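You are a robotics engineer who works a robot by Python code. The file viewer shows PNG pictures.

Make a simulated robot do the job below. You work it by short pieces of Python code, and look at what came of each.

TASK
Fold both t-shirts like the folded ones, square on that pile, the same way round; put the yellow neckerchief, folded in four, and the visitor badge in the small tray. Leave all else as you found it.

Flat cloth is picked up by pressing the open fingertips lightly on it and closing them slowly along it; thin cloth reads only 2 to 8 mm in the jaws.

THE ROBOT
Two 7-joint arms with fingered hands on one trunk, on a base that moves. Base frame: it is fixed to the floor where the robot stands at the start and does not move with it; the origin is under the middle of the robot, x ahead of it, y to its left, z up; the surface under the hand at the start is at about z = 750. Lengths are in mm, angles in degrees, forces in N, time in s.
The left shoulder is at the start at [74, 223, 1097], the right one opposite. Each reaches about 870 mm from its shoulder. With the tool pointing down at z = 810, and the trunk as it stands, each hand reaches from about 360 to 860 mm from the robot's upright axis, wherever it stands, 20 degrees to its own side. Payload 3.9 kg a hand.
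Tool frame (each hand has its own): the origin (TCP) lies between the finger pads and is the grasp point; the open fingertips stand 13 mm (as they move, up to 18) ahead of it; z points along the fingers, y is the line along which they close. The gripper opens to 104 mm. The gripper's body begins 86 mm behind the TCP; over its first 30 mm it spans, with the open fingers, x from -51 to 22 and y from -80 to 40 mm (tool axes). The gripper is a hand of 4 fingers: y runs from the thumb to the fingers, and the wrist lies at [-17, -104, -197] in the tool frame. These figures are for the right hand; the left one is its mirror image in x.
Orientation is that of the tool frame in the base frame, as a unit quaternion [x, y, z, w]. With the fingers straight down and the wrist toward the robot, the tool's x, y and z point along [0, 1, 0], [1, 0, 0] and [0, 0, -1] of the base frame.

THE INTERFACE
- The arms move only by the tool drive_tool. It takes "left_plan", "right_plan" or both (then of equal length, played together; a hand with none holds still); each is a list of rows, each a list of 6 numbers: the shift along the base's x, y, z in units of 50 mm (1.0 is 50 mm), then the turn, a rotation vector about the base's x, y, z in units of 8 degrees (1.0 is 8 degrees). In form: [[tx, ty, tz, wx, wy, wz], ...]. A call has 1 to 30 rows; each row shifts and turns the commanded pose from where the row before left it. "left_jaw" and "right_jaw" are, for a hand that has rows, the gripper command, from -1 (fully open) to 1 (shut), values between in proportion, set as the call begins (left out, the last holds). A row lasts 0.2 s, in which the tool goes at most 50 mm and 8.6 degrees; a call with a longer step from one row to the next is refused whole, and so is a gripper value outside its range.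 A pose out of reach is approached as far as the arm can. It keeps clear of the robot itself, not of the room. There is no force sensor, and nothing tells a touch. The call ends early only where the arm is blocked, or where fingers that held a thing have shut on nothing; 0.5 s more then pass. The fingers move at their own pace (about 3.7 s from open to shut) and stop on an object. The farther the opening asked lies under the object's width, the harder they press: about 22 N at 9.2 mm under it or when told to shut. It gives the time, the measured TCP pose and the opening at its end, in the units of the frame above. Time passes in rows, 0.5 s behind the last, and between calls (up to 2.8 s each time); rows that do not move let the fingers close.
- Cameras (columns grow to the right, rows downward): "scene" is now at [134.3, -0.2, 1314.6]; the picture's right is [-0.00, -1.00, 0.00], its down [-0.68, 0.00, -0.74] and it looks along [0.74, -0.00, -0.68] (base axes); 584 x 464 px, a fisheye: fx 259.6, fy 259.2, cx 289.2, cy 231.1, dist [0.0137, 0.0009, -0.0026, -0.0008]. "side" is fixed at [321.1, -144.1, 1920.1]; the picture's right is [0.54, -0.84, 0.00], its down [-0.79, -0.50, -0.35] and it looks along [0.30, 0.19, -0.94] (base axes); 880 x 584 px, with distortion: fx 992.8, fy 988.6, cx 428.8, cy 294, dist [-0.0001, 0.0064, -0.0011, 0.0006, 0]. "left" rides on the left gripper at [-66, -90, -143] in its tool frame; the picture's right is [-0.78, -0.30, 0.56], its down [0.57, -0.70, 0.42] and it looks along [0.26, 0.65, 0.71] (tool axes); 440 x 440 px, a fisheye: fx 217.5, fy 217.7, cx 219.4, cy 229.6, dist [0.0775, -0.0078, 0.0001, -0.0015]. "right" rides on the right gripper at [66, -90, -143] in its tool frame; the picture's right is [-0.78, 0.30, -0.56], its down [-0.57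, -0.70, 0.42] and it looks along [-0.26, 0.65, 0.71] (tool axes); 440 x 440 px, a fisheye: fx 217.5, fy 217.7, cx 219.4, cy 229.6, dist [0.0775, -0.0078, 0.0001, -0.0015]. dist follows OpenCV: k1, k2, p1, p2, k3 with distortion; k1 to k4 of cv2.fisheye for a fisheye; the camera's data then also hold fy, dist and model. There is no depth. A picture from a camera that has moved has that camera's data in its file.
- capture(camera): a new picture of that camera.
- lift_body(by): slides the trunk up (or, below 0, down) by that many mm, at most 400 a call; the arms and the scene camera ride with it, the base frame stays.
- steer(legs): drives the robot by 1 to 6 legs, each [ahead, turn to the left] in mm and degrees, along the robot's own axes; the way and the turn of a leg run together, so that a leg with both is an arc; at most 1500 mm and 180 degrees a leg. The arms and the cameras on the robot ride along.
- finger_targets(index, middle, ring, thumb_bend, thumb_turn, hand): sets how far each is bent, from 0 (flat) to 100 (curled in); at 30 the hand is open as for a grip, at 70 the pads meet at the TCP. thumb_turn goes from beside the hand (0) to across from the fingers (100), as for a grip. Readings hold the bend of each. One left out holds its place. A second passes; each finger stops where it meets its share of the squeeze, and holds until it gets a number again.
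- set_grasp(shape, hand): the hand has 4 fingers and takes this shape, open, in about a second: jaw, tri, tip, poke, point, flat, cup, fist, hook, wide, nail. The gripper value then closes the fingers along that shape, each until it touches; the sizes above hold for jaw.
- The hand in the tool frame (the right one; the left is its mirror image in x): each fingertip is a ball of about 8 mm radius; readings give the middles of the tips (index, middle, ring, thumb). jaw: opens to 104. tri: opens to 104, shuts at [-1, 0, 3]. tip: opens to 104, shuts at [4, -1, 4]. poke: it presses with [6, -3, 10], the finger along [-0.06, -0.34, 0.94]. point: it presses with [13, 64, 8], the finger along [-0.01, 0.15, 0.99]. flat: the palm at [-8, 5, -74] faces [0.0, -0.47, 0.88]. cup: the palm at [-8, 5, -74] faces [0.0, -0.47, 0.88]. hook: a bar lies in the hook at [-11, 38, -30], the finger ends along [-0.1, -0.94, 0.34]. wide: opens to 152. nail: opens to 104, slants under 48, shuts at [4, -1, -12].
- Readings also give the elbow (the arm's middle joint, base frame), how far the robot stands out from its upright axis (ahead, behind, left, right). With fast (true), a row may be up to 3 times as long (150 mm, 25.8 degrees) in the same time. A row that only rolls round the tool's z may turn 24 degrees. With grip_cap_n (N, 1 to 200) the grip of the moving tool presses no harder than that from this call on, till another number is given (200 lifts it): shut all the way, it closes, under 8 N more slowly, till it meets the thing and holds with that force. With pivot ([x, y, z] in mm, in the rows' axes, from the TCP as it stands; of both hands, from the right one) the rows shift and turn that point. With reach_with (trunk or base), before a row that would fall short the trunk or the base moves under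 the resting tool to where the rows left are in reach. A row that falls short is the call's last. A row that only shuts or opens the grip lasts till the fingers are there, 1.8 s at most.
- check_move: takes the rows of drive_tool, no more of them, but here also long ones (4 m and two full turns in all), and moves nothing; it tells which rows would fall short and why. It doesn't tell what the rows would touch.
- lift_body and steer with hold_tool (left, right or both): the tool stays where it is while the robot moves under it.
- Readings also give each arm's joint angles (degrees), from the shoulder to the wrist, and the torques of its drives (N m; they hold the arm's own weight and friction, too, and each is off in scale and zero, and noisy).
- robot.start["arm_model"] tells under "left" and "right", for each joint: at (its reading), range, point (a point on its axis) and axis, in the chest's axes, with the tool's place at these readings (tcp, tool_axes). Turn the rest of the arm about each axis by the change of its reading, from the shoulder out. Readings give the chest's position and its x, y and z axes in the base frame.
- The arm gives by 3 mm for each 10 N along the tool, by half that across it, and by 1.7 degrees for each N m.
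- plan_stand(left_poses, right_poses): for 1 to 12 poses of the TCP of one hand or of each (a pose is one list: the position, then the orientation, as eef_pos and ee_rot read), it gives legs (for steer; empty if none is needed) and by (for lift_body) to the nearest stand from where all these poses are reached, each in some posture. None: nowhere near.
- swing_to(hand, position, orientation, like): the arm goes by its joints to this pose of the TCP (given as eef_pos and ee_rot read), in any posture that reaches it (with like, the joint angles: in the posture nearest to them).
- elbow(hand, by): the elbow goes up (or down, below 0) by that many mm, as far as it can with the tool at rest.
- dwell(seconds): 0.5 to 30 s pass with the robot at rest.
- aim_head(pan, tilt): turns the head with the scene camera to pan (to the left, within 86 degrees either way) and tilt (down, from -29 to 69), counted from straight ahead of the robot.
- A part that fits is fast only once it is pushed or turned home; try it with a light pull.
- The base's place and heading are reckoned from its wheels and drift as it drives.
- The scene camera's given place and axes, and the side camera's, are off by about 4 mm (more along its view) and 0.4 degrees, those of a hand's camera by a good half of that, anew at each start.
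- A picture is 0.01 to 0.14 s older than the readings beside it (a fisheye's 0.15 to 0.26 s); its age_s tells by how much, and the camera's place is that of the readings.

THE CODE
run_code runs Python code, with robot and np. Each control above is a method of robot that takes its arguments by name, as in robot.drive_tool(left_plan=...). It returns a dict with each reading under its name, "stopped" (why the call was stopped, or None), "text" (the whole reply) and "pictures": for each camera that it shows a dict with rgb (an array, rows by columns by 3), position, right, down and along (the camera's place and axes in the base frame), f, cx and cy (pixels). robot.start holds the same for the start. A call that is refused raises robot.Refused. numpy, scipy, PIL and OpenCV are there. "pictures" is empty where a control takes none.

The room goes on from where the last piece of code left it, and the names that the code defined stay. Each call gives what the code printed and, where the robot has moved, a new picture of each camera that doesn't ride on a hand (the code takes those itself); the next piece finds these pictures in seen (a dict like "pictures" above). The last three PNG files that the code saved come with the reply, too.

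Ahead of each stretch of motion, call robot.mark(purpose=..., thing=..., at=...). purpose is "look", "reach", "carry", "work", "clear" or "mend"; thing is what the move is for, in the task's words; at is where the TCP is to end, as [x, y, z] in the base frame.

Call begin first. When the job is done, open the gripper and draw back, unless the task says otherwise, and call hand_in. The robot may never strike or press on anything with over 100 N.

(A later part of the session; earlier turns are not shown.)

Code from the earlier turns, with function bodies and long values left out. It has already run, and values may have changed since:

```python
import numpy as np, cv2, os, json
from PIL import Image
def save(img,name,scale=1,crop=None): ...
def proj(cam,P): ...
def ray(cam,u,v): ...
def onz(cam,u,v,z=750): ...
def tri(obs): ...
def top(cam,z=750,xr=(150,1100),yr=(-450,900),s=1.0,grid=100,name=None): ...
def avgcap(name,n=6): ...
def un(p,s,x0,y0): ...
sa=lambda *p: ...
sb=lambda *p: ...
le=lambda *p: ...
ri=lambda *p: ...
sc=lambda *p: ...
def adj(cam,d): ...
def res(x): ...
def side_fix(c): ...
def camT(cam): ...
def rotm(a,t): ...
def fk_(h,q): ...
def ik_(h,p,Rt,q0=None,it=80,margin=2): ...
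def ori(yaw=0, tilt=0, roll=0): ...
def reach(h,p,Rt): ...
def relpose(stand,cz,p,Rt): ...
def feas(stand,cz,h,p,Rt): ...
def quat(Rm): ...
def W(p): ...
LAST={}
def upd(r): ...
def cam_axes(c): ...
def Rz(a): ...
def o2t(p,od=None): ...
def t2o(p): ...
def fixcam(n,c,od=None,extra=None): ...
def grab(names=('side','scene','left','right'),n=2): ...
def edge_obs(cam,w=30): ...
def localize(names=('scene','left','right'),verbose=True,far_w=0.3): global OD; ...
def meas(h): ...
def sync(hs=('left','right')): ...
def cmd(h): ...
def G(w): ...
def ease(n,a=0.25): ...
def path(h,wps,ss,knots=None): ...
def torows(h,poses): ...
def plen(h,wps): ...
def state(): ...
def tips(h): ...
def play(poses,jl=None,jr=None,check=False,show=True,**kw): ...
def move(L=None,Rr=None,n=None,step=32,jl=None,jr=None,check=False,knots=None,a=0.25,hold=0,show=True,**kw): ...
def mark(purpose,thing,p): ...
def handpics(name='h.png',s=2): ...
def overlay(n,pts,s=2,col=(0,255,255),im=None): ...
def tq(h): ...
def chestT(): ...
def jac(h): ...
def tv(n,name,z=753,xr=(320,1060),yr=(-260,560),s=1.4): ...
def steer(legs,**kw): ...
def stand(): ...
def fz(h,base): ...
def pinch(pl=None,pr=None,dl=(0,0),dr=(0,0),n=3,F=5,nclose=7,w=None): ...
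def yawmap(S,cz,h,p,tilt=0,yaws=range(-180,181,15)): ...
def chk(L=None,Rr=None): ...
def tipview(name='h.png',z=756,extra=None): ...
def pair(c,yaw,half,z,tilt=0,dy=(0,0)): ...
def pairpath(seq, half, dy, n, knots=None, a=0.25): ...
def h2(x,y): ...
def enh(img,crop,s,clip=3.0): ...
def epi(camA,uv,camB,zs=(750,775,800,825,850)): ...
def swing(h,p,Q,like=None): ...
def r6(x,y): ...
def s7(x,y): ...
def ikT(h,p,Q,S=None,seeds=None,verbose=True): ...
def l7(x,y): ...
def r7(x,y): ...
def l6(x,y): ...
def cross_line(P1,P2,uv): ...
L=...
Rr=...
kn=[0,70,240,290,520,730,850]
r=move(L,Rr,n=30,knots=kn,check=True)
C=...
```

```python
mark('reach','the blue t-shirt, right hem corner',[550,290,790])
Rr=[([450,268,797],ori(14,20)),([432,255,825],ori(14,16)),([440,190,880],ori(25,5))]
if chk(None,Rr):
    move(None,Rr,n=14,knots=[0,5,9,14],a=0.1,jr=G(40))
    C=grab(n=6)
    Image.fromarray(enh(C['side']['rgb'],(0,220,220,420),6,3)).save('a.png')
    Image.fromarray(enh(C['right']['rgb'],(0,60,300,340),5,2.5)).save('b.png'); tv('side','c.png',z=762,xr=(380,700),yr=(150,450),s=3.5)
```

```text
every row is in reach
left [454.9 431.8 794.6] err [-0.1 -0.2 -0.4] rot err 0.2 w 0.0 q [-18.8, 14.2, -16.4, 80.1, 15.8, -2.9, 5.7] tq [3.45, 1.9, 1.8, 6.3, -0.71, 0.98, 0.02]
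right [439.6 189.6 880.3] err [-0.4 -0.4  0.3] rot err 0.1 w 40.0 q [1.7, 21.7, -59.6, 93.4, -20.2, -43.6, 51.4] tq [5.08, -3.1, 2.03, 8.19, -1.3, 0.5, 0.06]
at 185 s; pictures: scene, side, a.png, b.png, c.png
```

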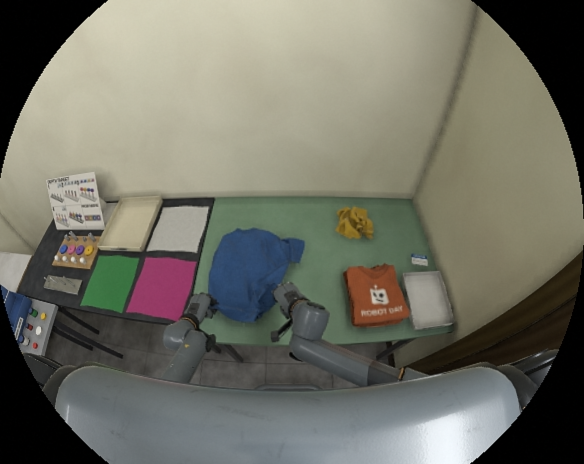

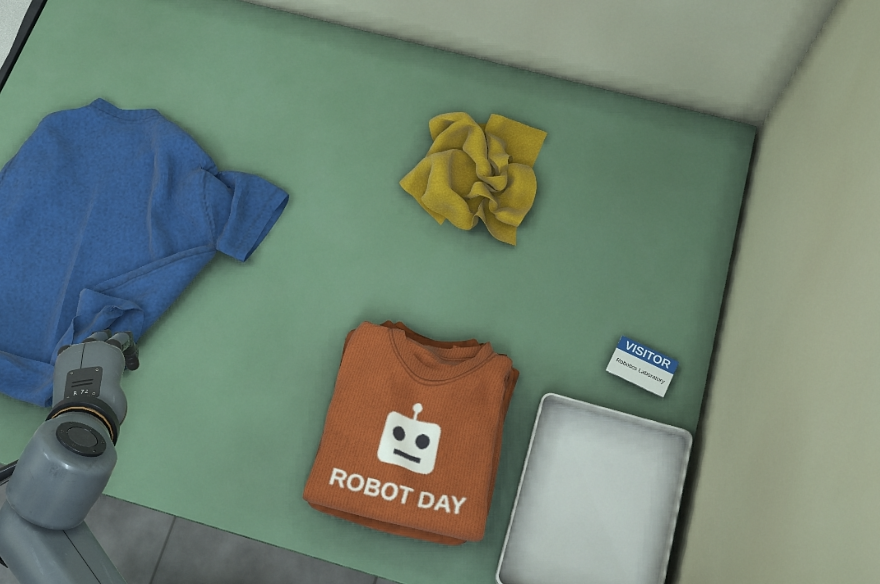

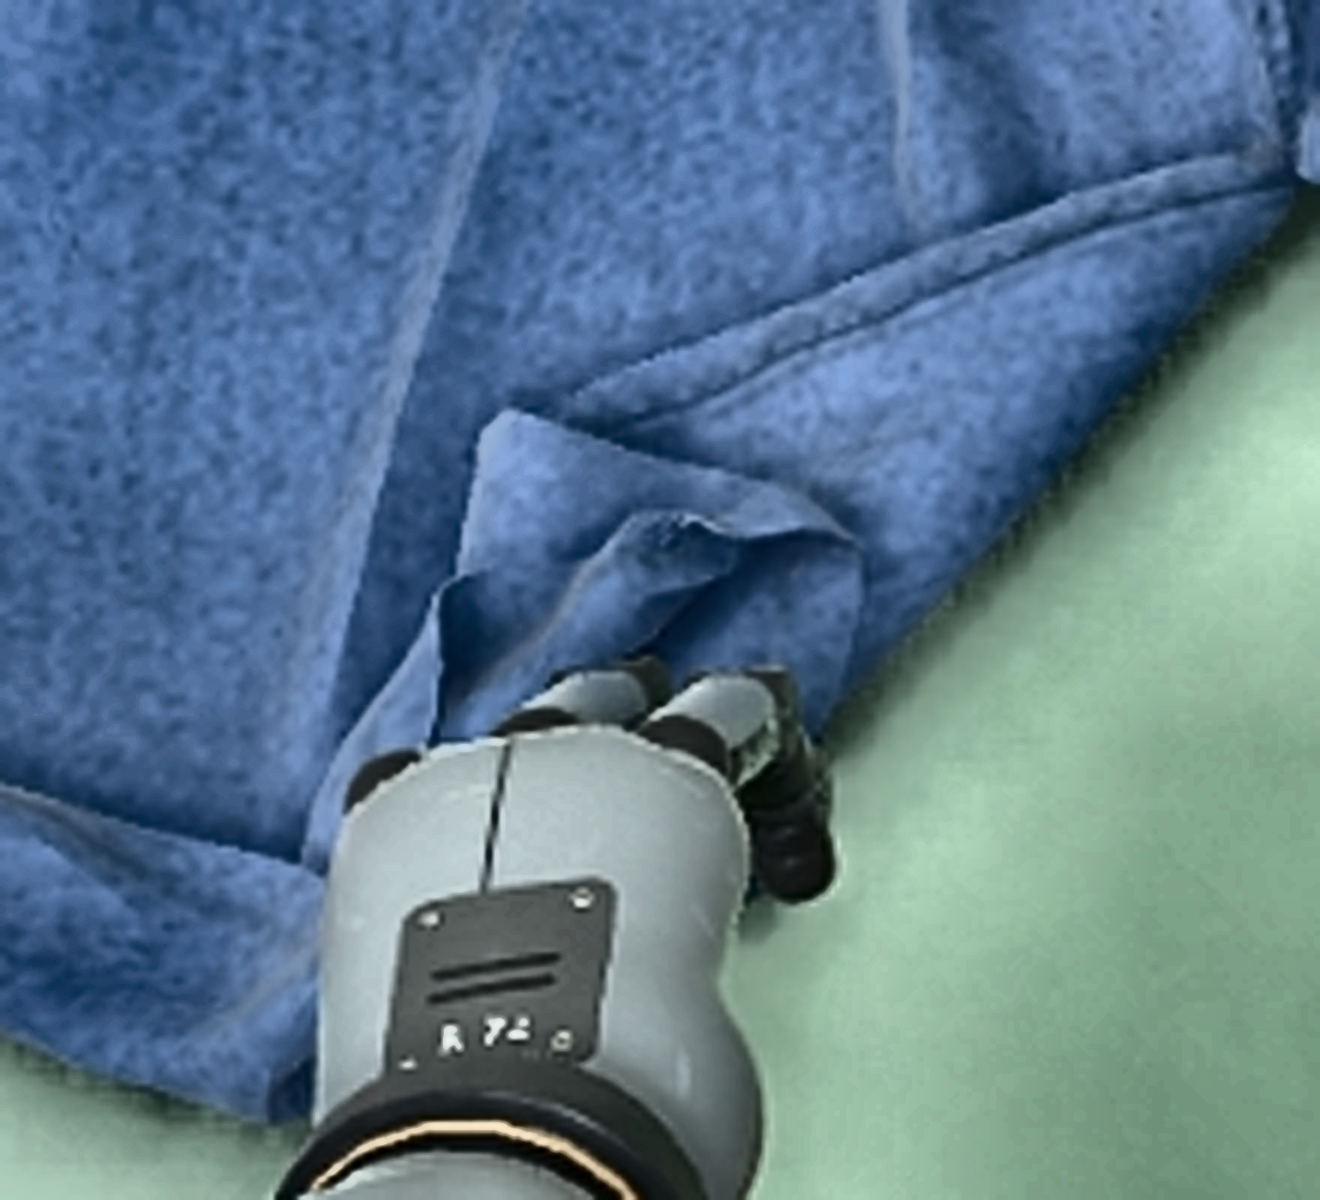

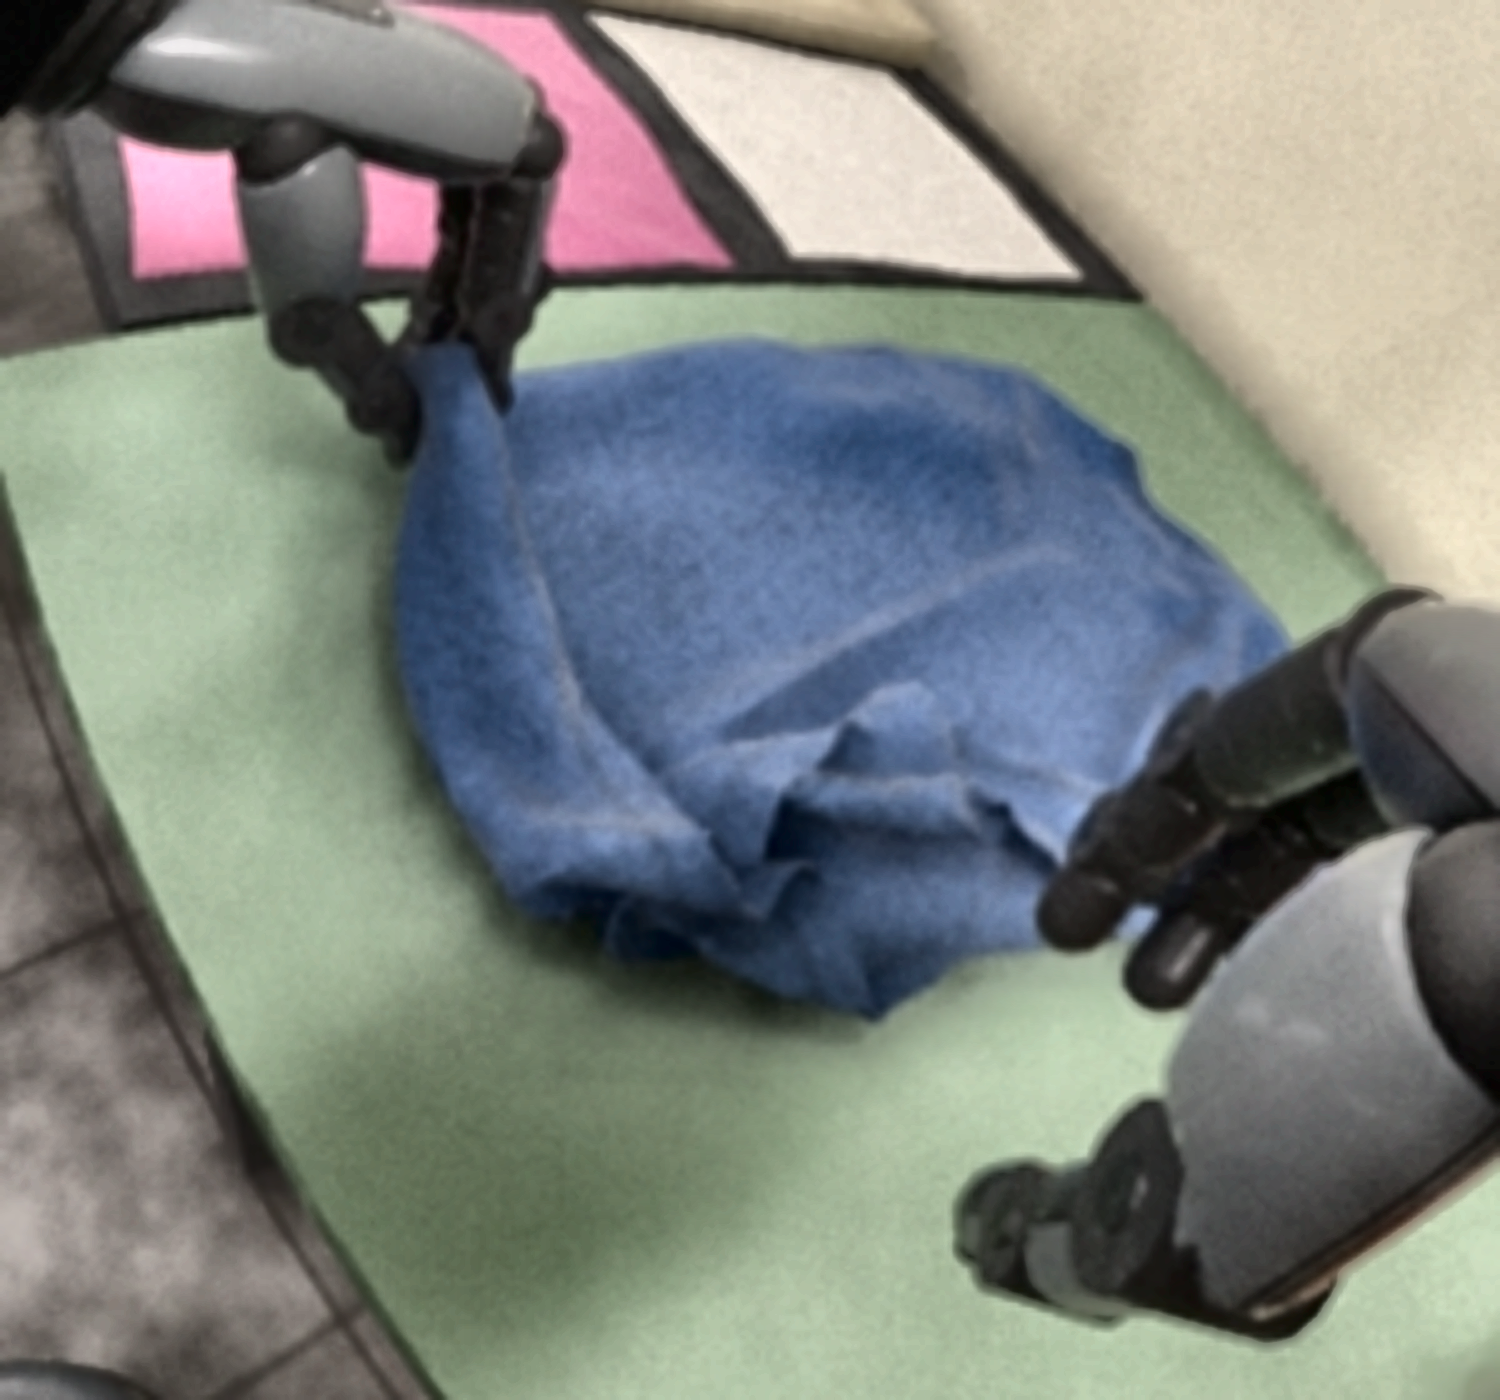

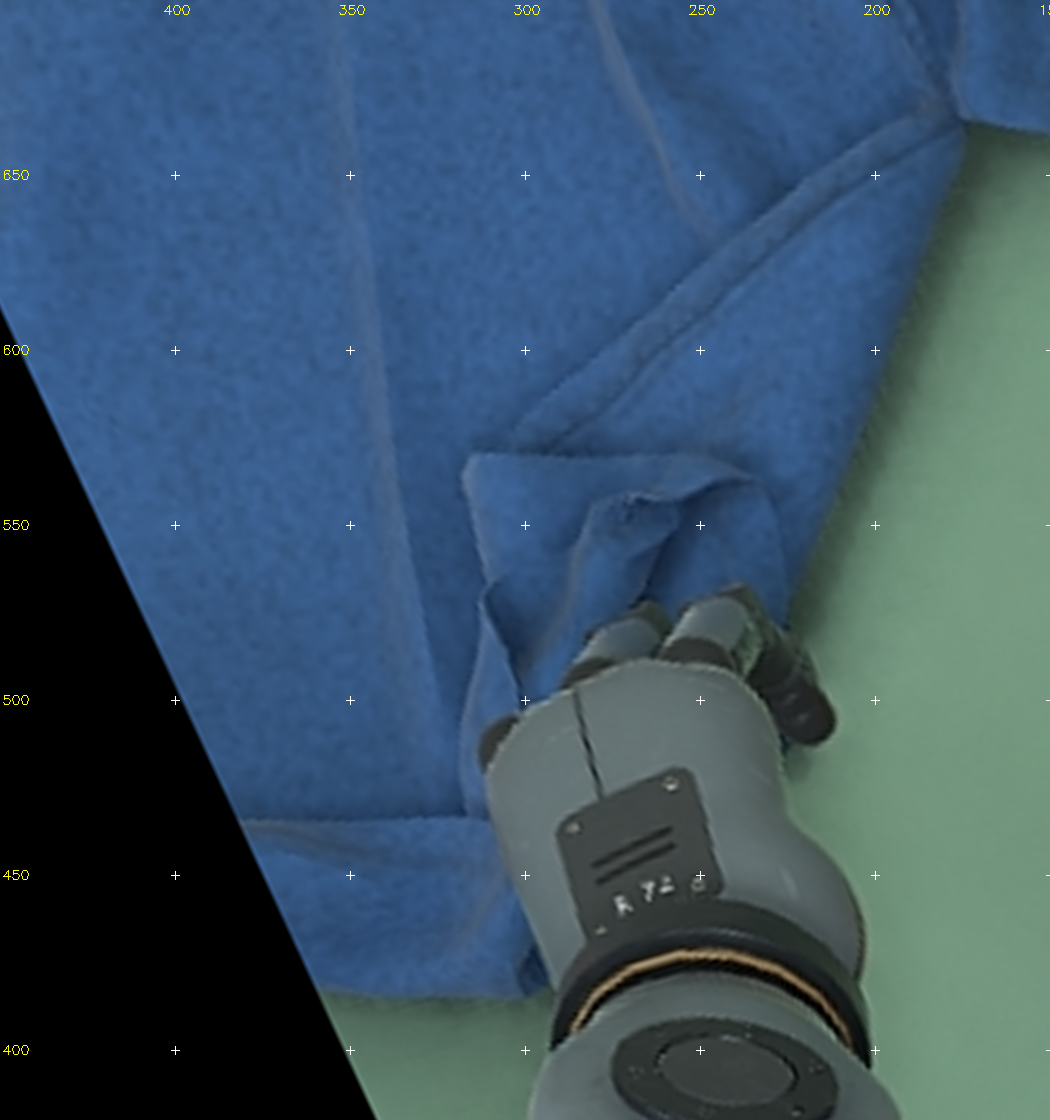

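```python
Rr=[([515,165,845],ori(10,10))]
if chk(None,Rr):
    move(None,Rr,n=5)
    C=grab(n=6)
    Image.fromarray(enh(C['side']['rgb'],(20,250,200,420),7,3)).save('a.png')
    Image.fromarray(enh(C['right']['rgb'],(20,130,240,350),6,2.5)).save('b.png')
```

```text
every row is in reach
left [455.  431.7 794.5] err [-0.  -0.3 -0.5] rot err 0.2 w 0.0 q [-18.8, 14.2, -16.4, 80.0, 15.9, -2.9, 5.6] tq [2.79, 2.75, 1.8, 6.86, -0.75, 0.87, 0.05]
right [514.9 165.7 844.5] err [-0.1  0.7 -0.5] rot err 0.2 w 40.0 q [5.0, 11.8, -51.5, 72.3, -36.6, -37.2, 70.9] tq [6.45, -3.56, 1.62, 8.54, -1.33, 0.27, 0.15]
at 186 s; pictures: scene, side, a.png, b.png
```

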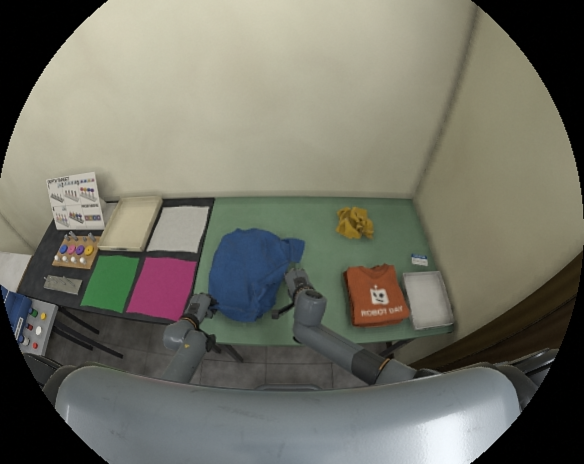

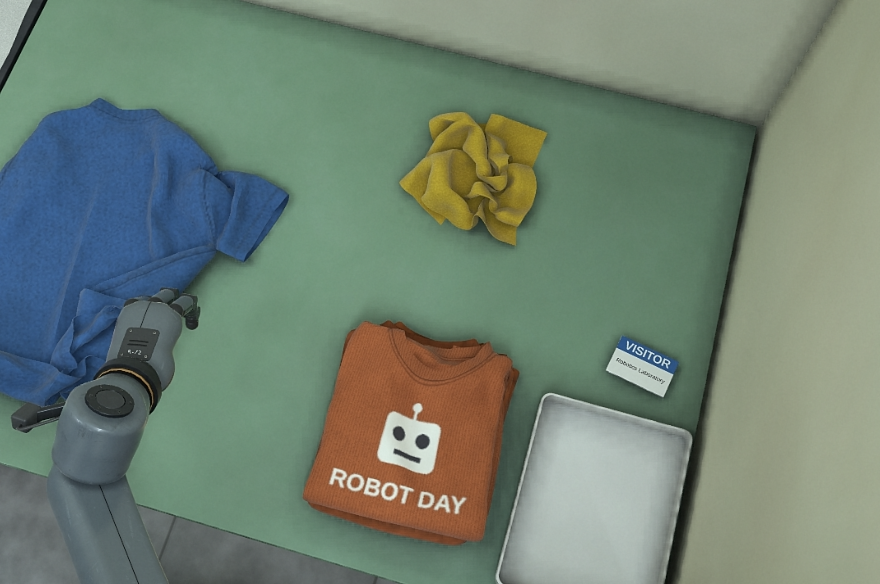

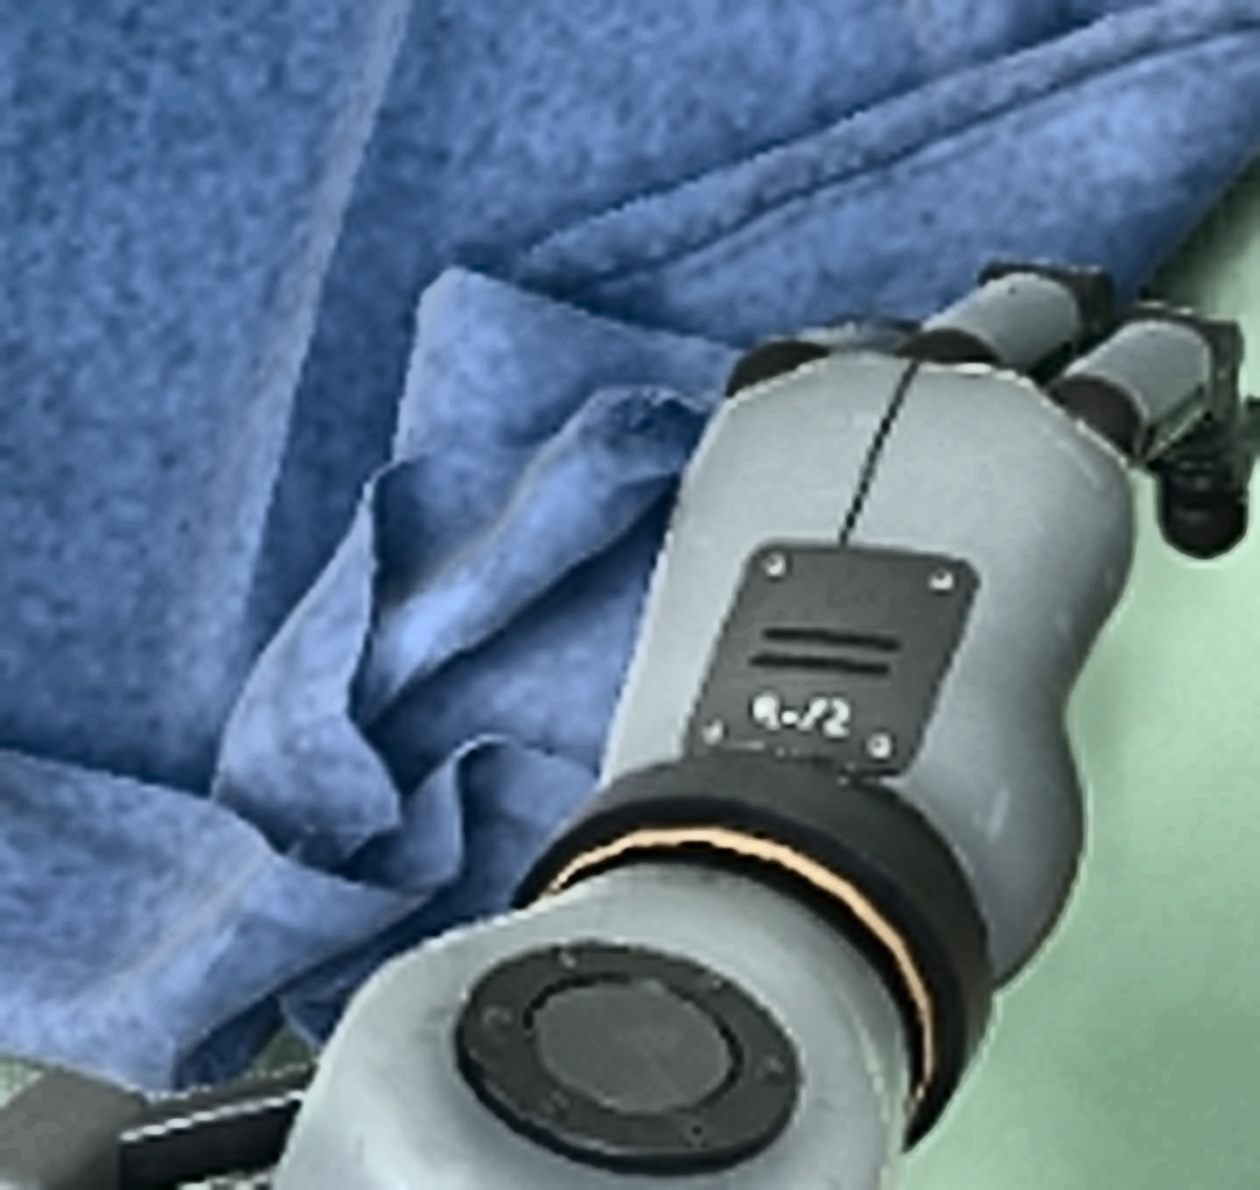

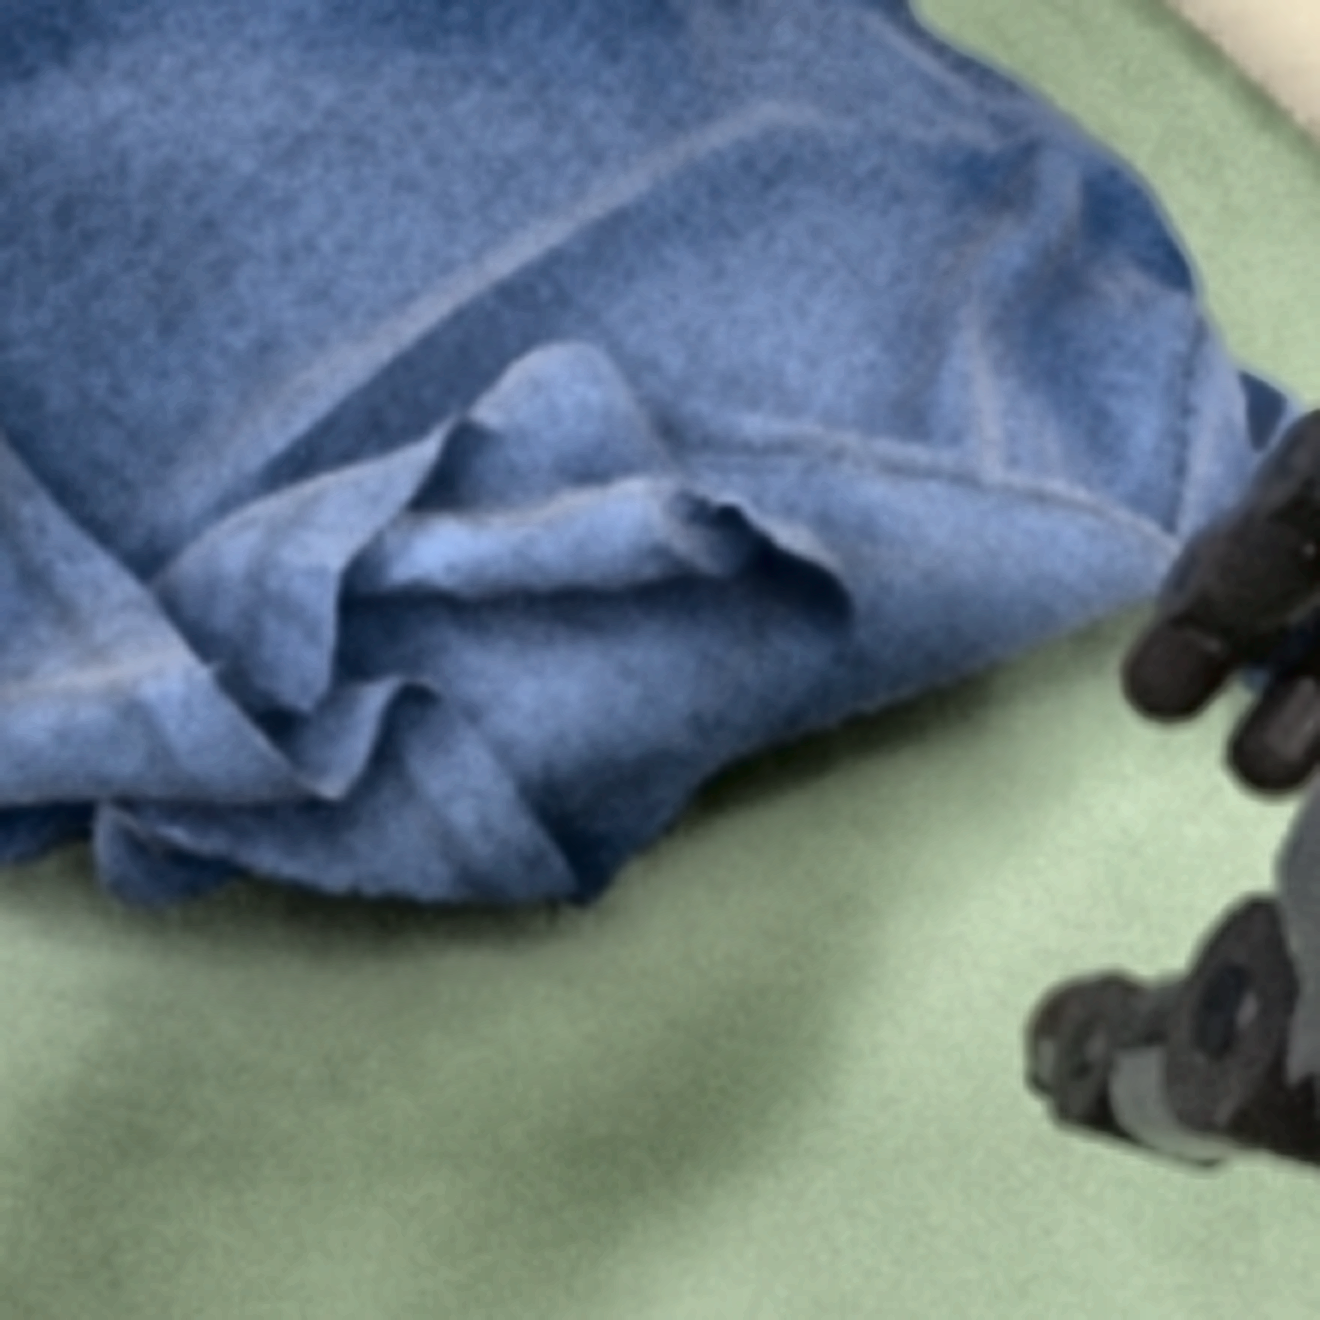

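```python
C=grab(['scene','side','left','right'])
state()
save(C['side']['rgb'],'side.png',1.5)
save(C['scene']['rgb'],'scene.png',2)
handpics('hands.png')
```

```text
left [455.  431.7 794.5] err [-0.  -0.3 -0.5] rot err 0.2 w 0.0 q [-18.8, 14.2, -16.4, 80.0, 15.9, -2.9, 5.6] tq [2.79, 2.75, 1.8, 6.86, -0.75, 0.87, 0.05]
right [514.9 165.7 844.5] err [-0.1  0.7 -0.5] rot err 0.2 w 40.0 q [5.0, 11.8, -51.5, 72.3, -36.6, -37.2, 70.9] tq [6.45, -3.56, 1.62, 8.54, -1.33, 0.27, 0.15]
at 186 s; pictures: side.png, scene.png, hands.png
```

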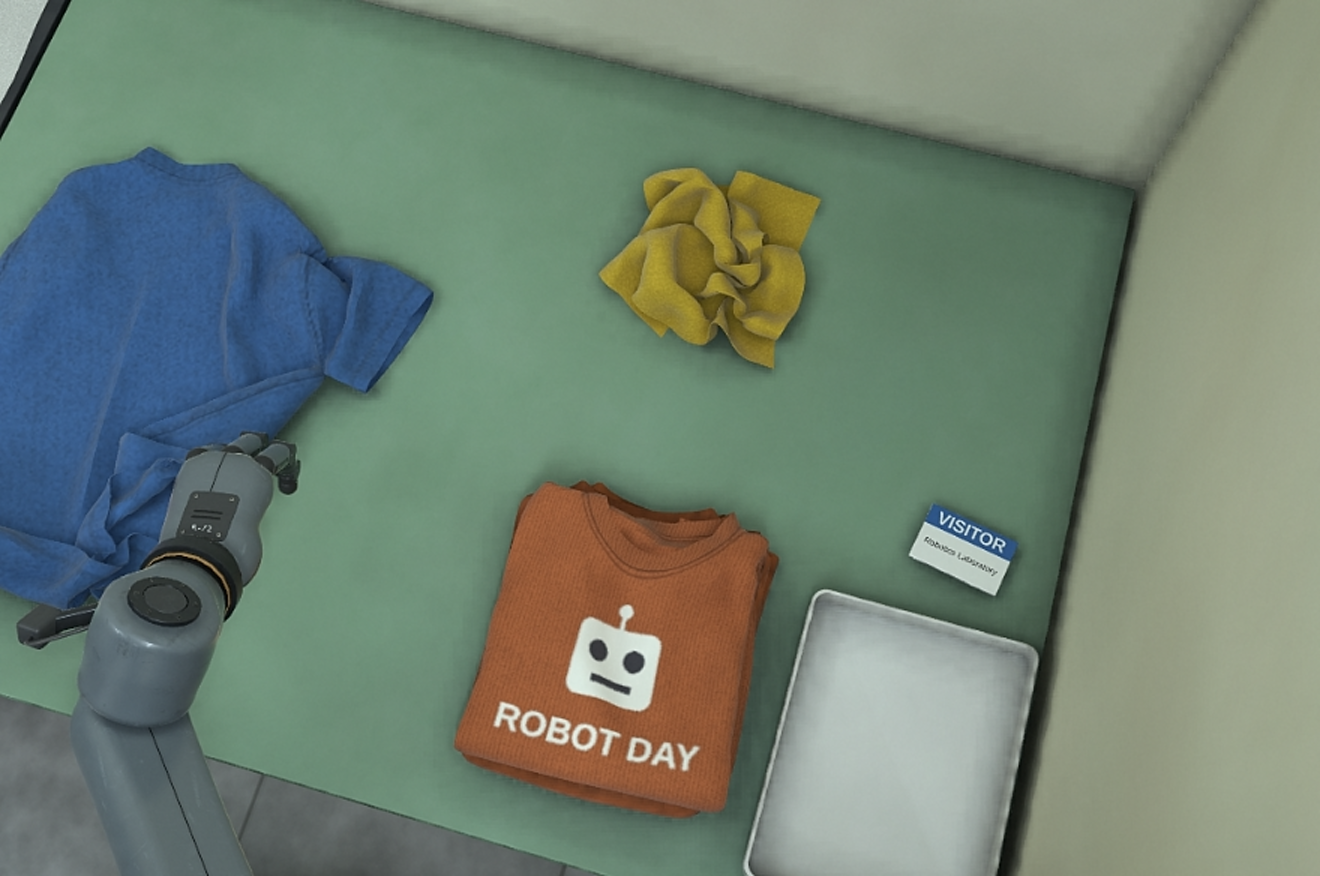

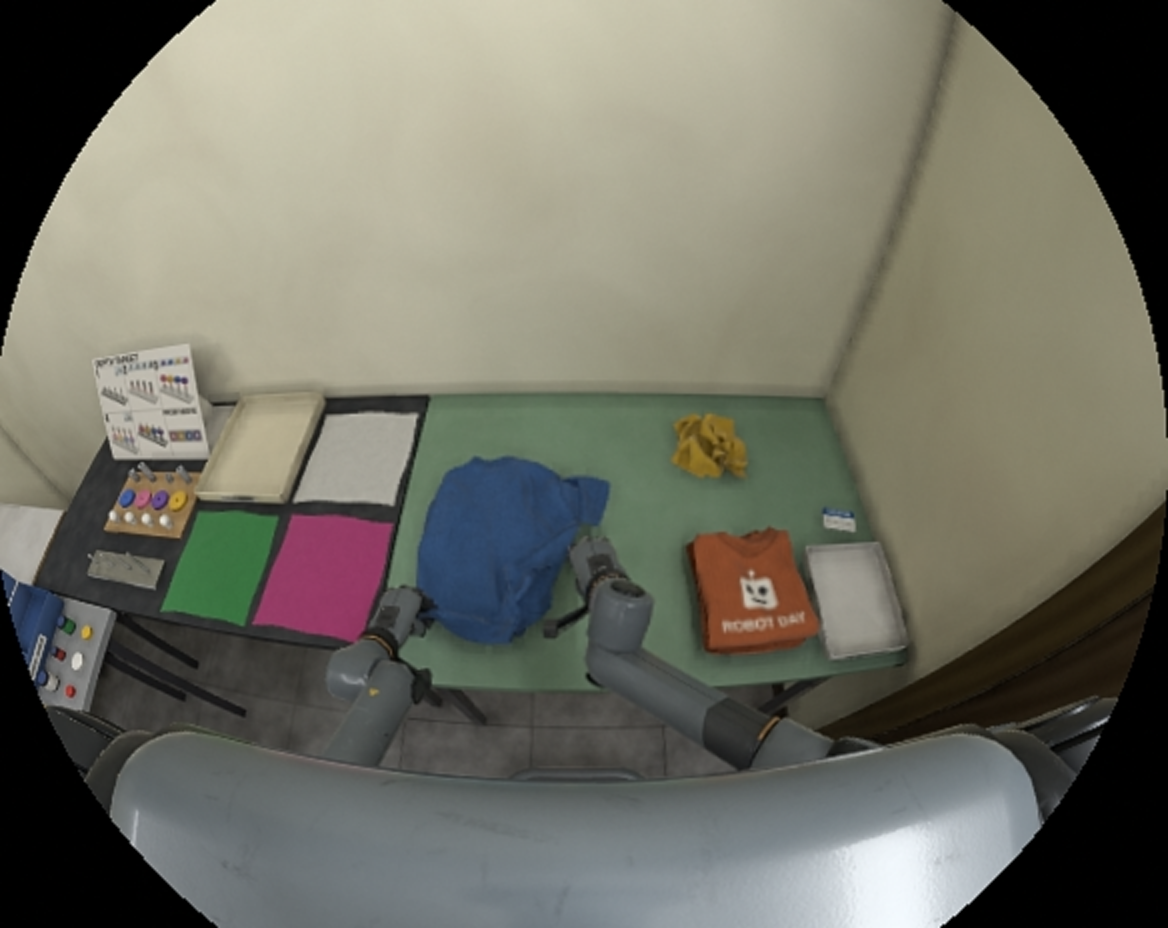

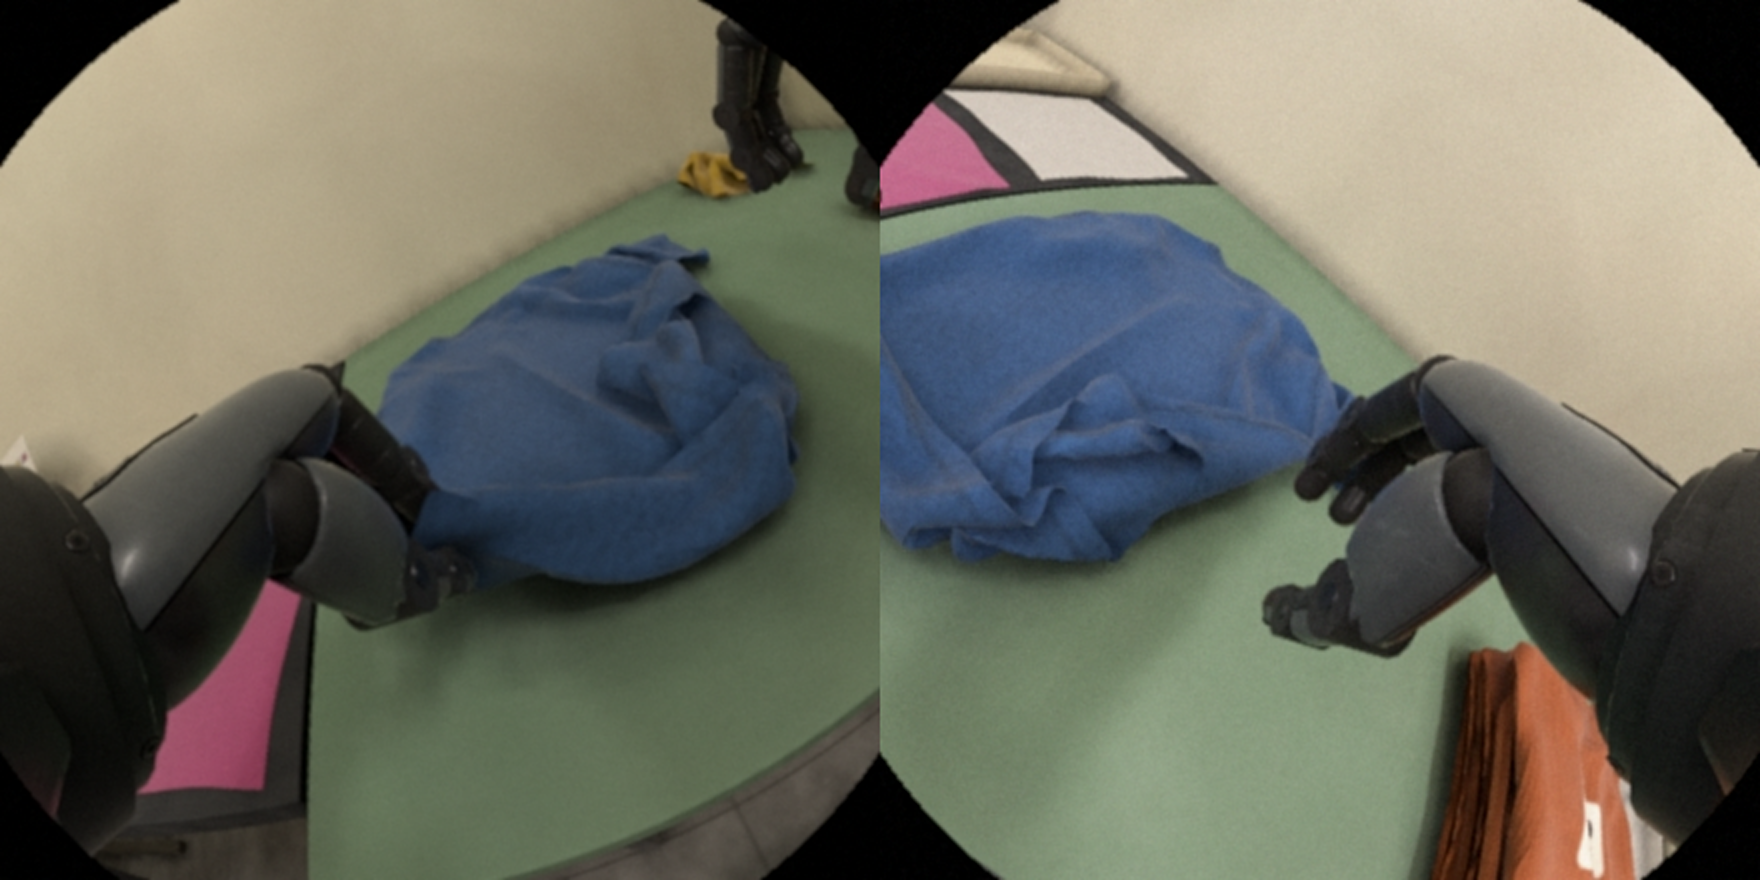

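```python
C=grab(['scene','side','left','right'],n=4)
save(enh(C['right']['rgb'],(0,150,220,300),7),'r.png')
save(enh(C['left']['rgb'],(270,110,420,270),7),'l.png')
save(enh(C['side']['rgb'],(0,230,200,420),6),'s.png')
```

```text
at 186 s; pictures: r.png, l.png, s.png
```

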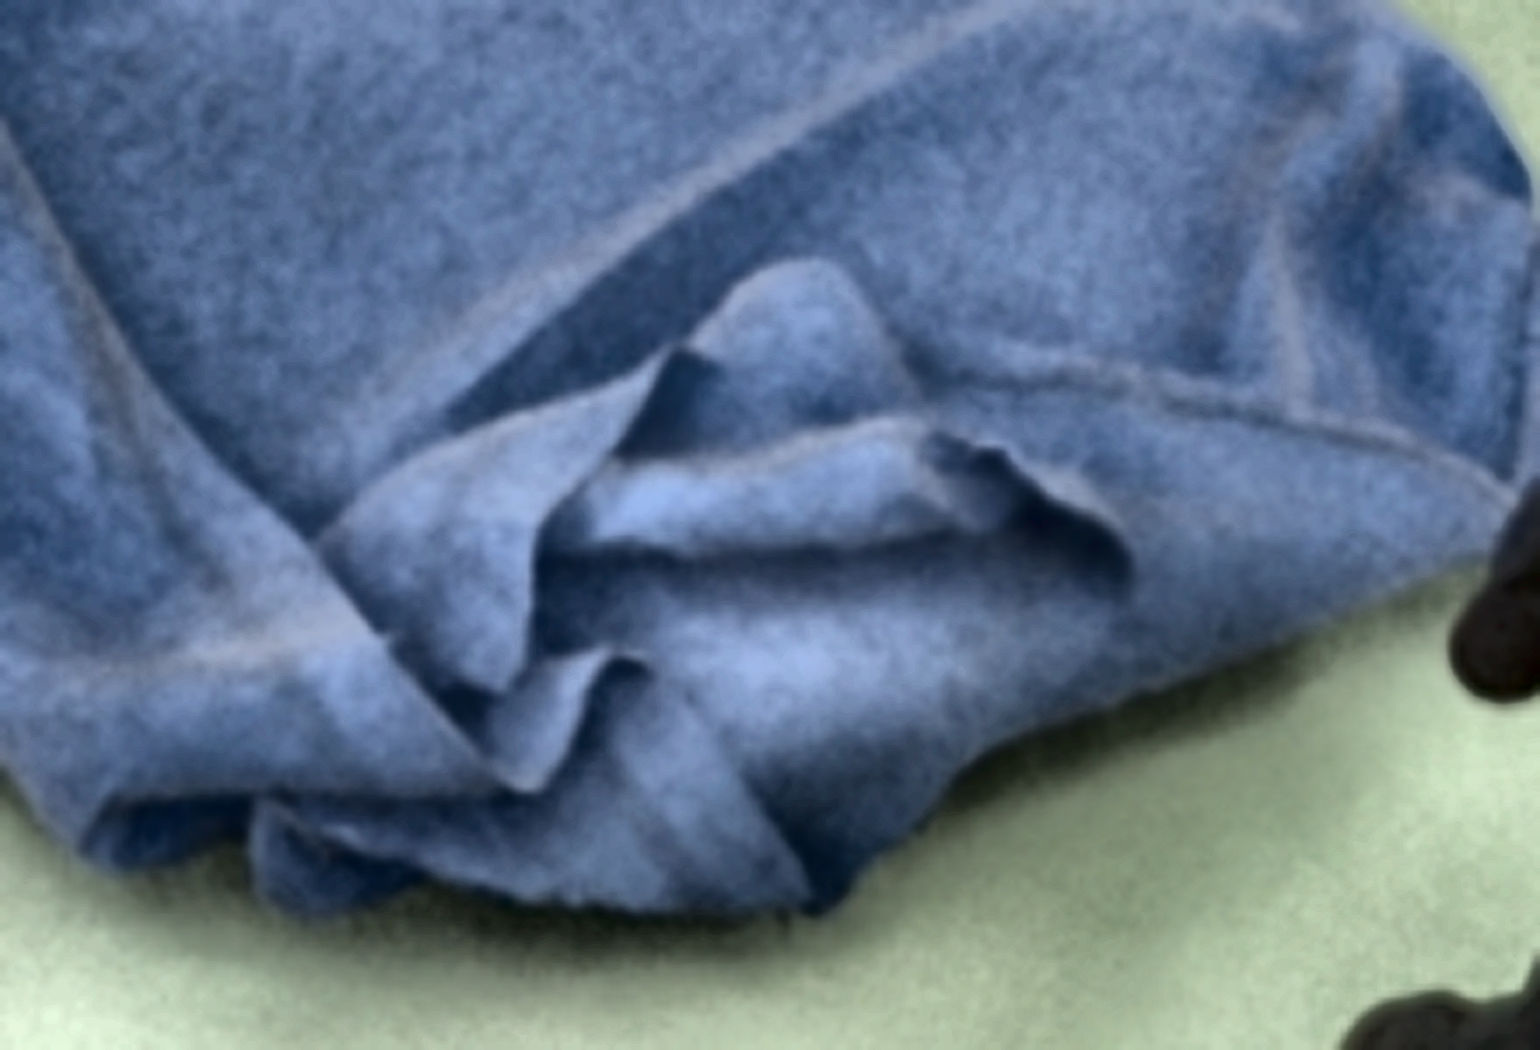

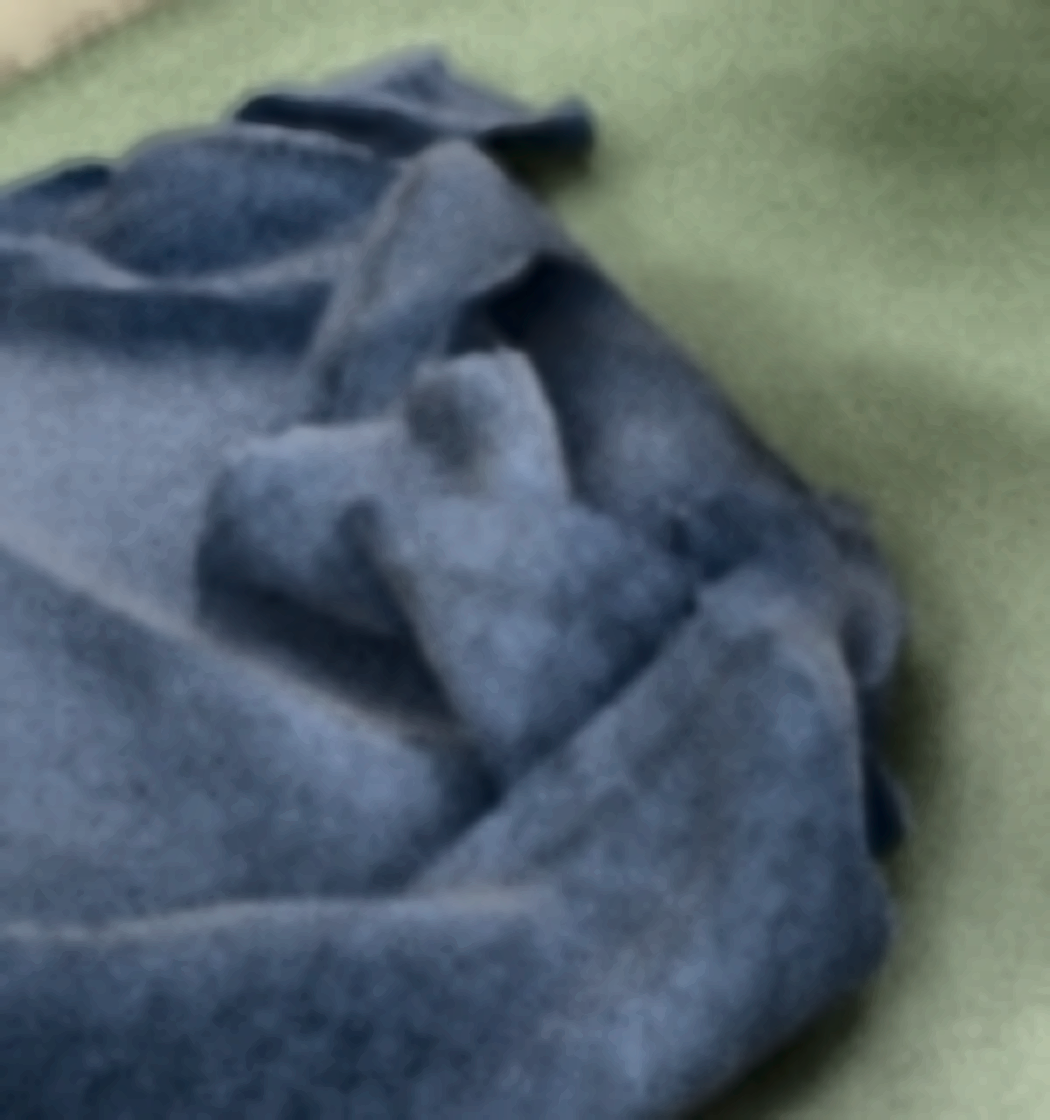

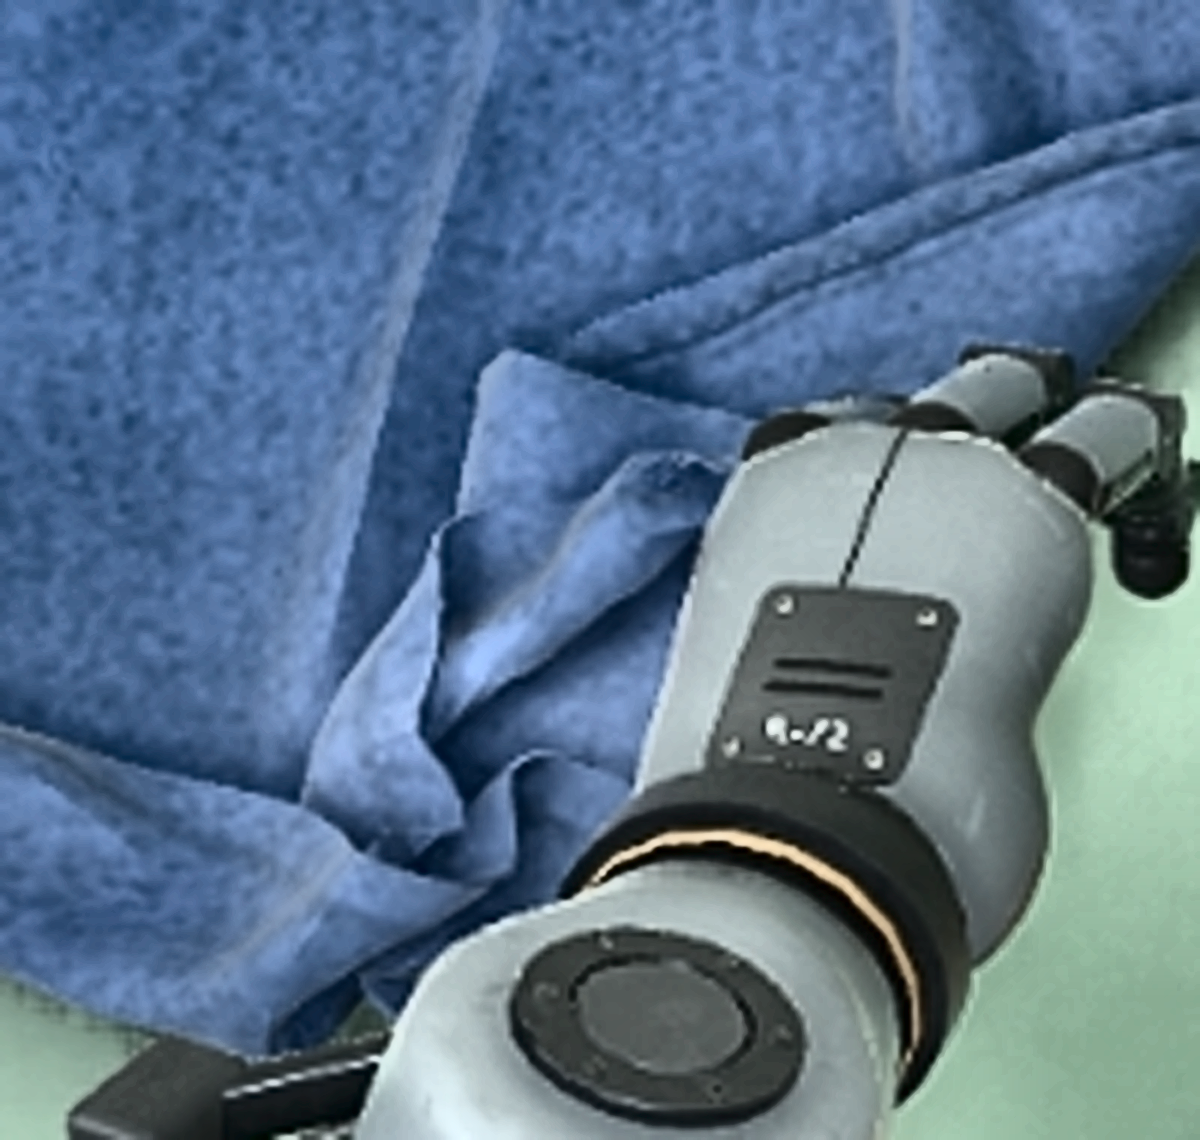

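```python
R_=lambda x,y:(C['right'],x/7,y/7+150)
L_=lambda x,y:(C['left'],x/7+270,y/7+110)
S_=lambda x,y:(C['side'],x/6,y/6+230)
print('bump',tri([R_(800,262),S_(505,352),L_(235,465)]))
print('lip',tri([R_(930,428),S_(660,455),L_(500,350)]), tri([R_(930,428),S_(660,455)]))
print('corner',tri([R_(1130,580),L_(540,255)]))
print('corner2',tri([R_(1130,580),(C['side'],143,311)]))
print('pt',tri([R_(680,350),S_(445,520),L_(370,510)]))
print('pt2',tri([R_(615,652),S_(525,757)]))
print('pt3',tri([R_(530,790),S_(505,875)]))
print('pt4',tri([R_(500,690),S_(460,825)]))
print('pt5',tri([R_(385,635),S_(365,852)]))
for z in (755,765,775,785): print(z,onz(*R_(1130,580),z),onz(*R_(810,905),z),onz(*R_(270,800),z))
```

```text
bump (array([566.27, 304.08, 779.69]), array([3.5, 2.7, 1.2]))
lip (array([549.07, 260.31, 788.34]), array([3.1, 2.8, 5.2])) (array([548.75, 259.98, 793.89]), array([0.7, 0.7]))
corner (array([571.34, 224.17, 779.81]), array([4.5, 4.5]))
corner2 (array([554.49, 220.82, 792.12]), array([0.3, 0.3]))
pt (array([529.08, 298.98, 783.29]), array([5.2, 3.8, 2.4]))
pt2 (array([481.41, 259.59, 799.29]), array([0.3, 0.3]))
pt3 (array([456.84, 250.49, 808.24]), array([0.9, 0.9]))
pt4 (array([463.17, 261.97, 808.58]), array([0., 0.]))
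pt5 (array([449.18, 266.93, 830.26]), array([0.6, 0.6]))
755 [588.69 223.59 755.  ] [496.11 224.57 755.  ] [450.62 288.12 755.  ]
765 [579.53 222.9  765.  ] [491.25 223.83 765.  ] [447.88 284.43 765.  ]
775 [570.37 222.21 775.  ] [486.39 223.1  775.  ] [445.13 280.74 775.  ]
785 [561.21 221.53 785.  ] [481.53 222.36 785.  ] [442.38 277.06 785.  ]
at 186 s; pictures: none, as the robot has not moved
```

```python
print({k:np.round(v,1) for k,v in C['left'].items() if k in('position',)}, np.round(C['right']['position'],1))
C0=grab(['right'],n=8)
mark('reach','blue t-shirt, hem corner',(553,236,786))
if chk(None,[((553,236,826),ori(0,0))]):
    move(None,[((540,205,840),ori(4,4)),((553,236,826),ori(0,0))],n=5,jr=G(44))
C=grab(['scene','side','left','right'],n=8)
state()
handpics('hands.png')
save(enh(C['right']['rgb'],(90,190,310,380),6),'r.png')
save(enh(C['left']['rgb'],(270,110,420,270),7),'l.png')
```

```text
{'position': array([324. , 393.1, 914.6])} [391.5 208.8 970.3]
every row is in reach
left [454.4 432.2 794.5] err [-0.6  0.2 -0.5] rot err 0.2 w 0.0 q [-18.7, 14.2, -16.4, 79.9, 15.9, -2.8, 5.6] tq [3.88, 2.73, 1.52, 6.51, -0.65, 1.01, 0.05]
right [552.2 236.4 826.5] err [-0.8  0.4  0.5] rot err 0.1 w 43.2 q [23.5, -3.6, -56.7, 46.8, -21.9, -46.4, 78.2] tq [9.71, -5.37, 1.71, 7.4, -1.42, 0.3, 0.01]
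left [454.4 432.2 794.5] err [-0.6  0.2 -0.5] rot err 0.2 w 0.0 q [-18.7, 14.2, -16.4, 79.9, 15.9, -2.8, 5.6] tq [3.88, 2.73, 1.52, 6.51, -0.65, 1.01, 0.05]
right [552.2 236.4 826.5] err [-0.8  0.4  0.5] rot err 0.1 w 43.2 q [23.5, -3.6, -56.7, 46.8, -21.9, -46.4, 78.2] tq [9.71, -5.37, 1.71, 7.4, -1.42, 0.3, 0.01]
at 188 s; pictures: scene, side, hands.png, r.png, l.png
```

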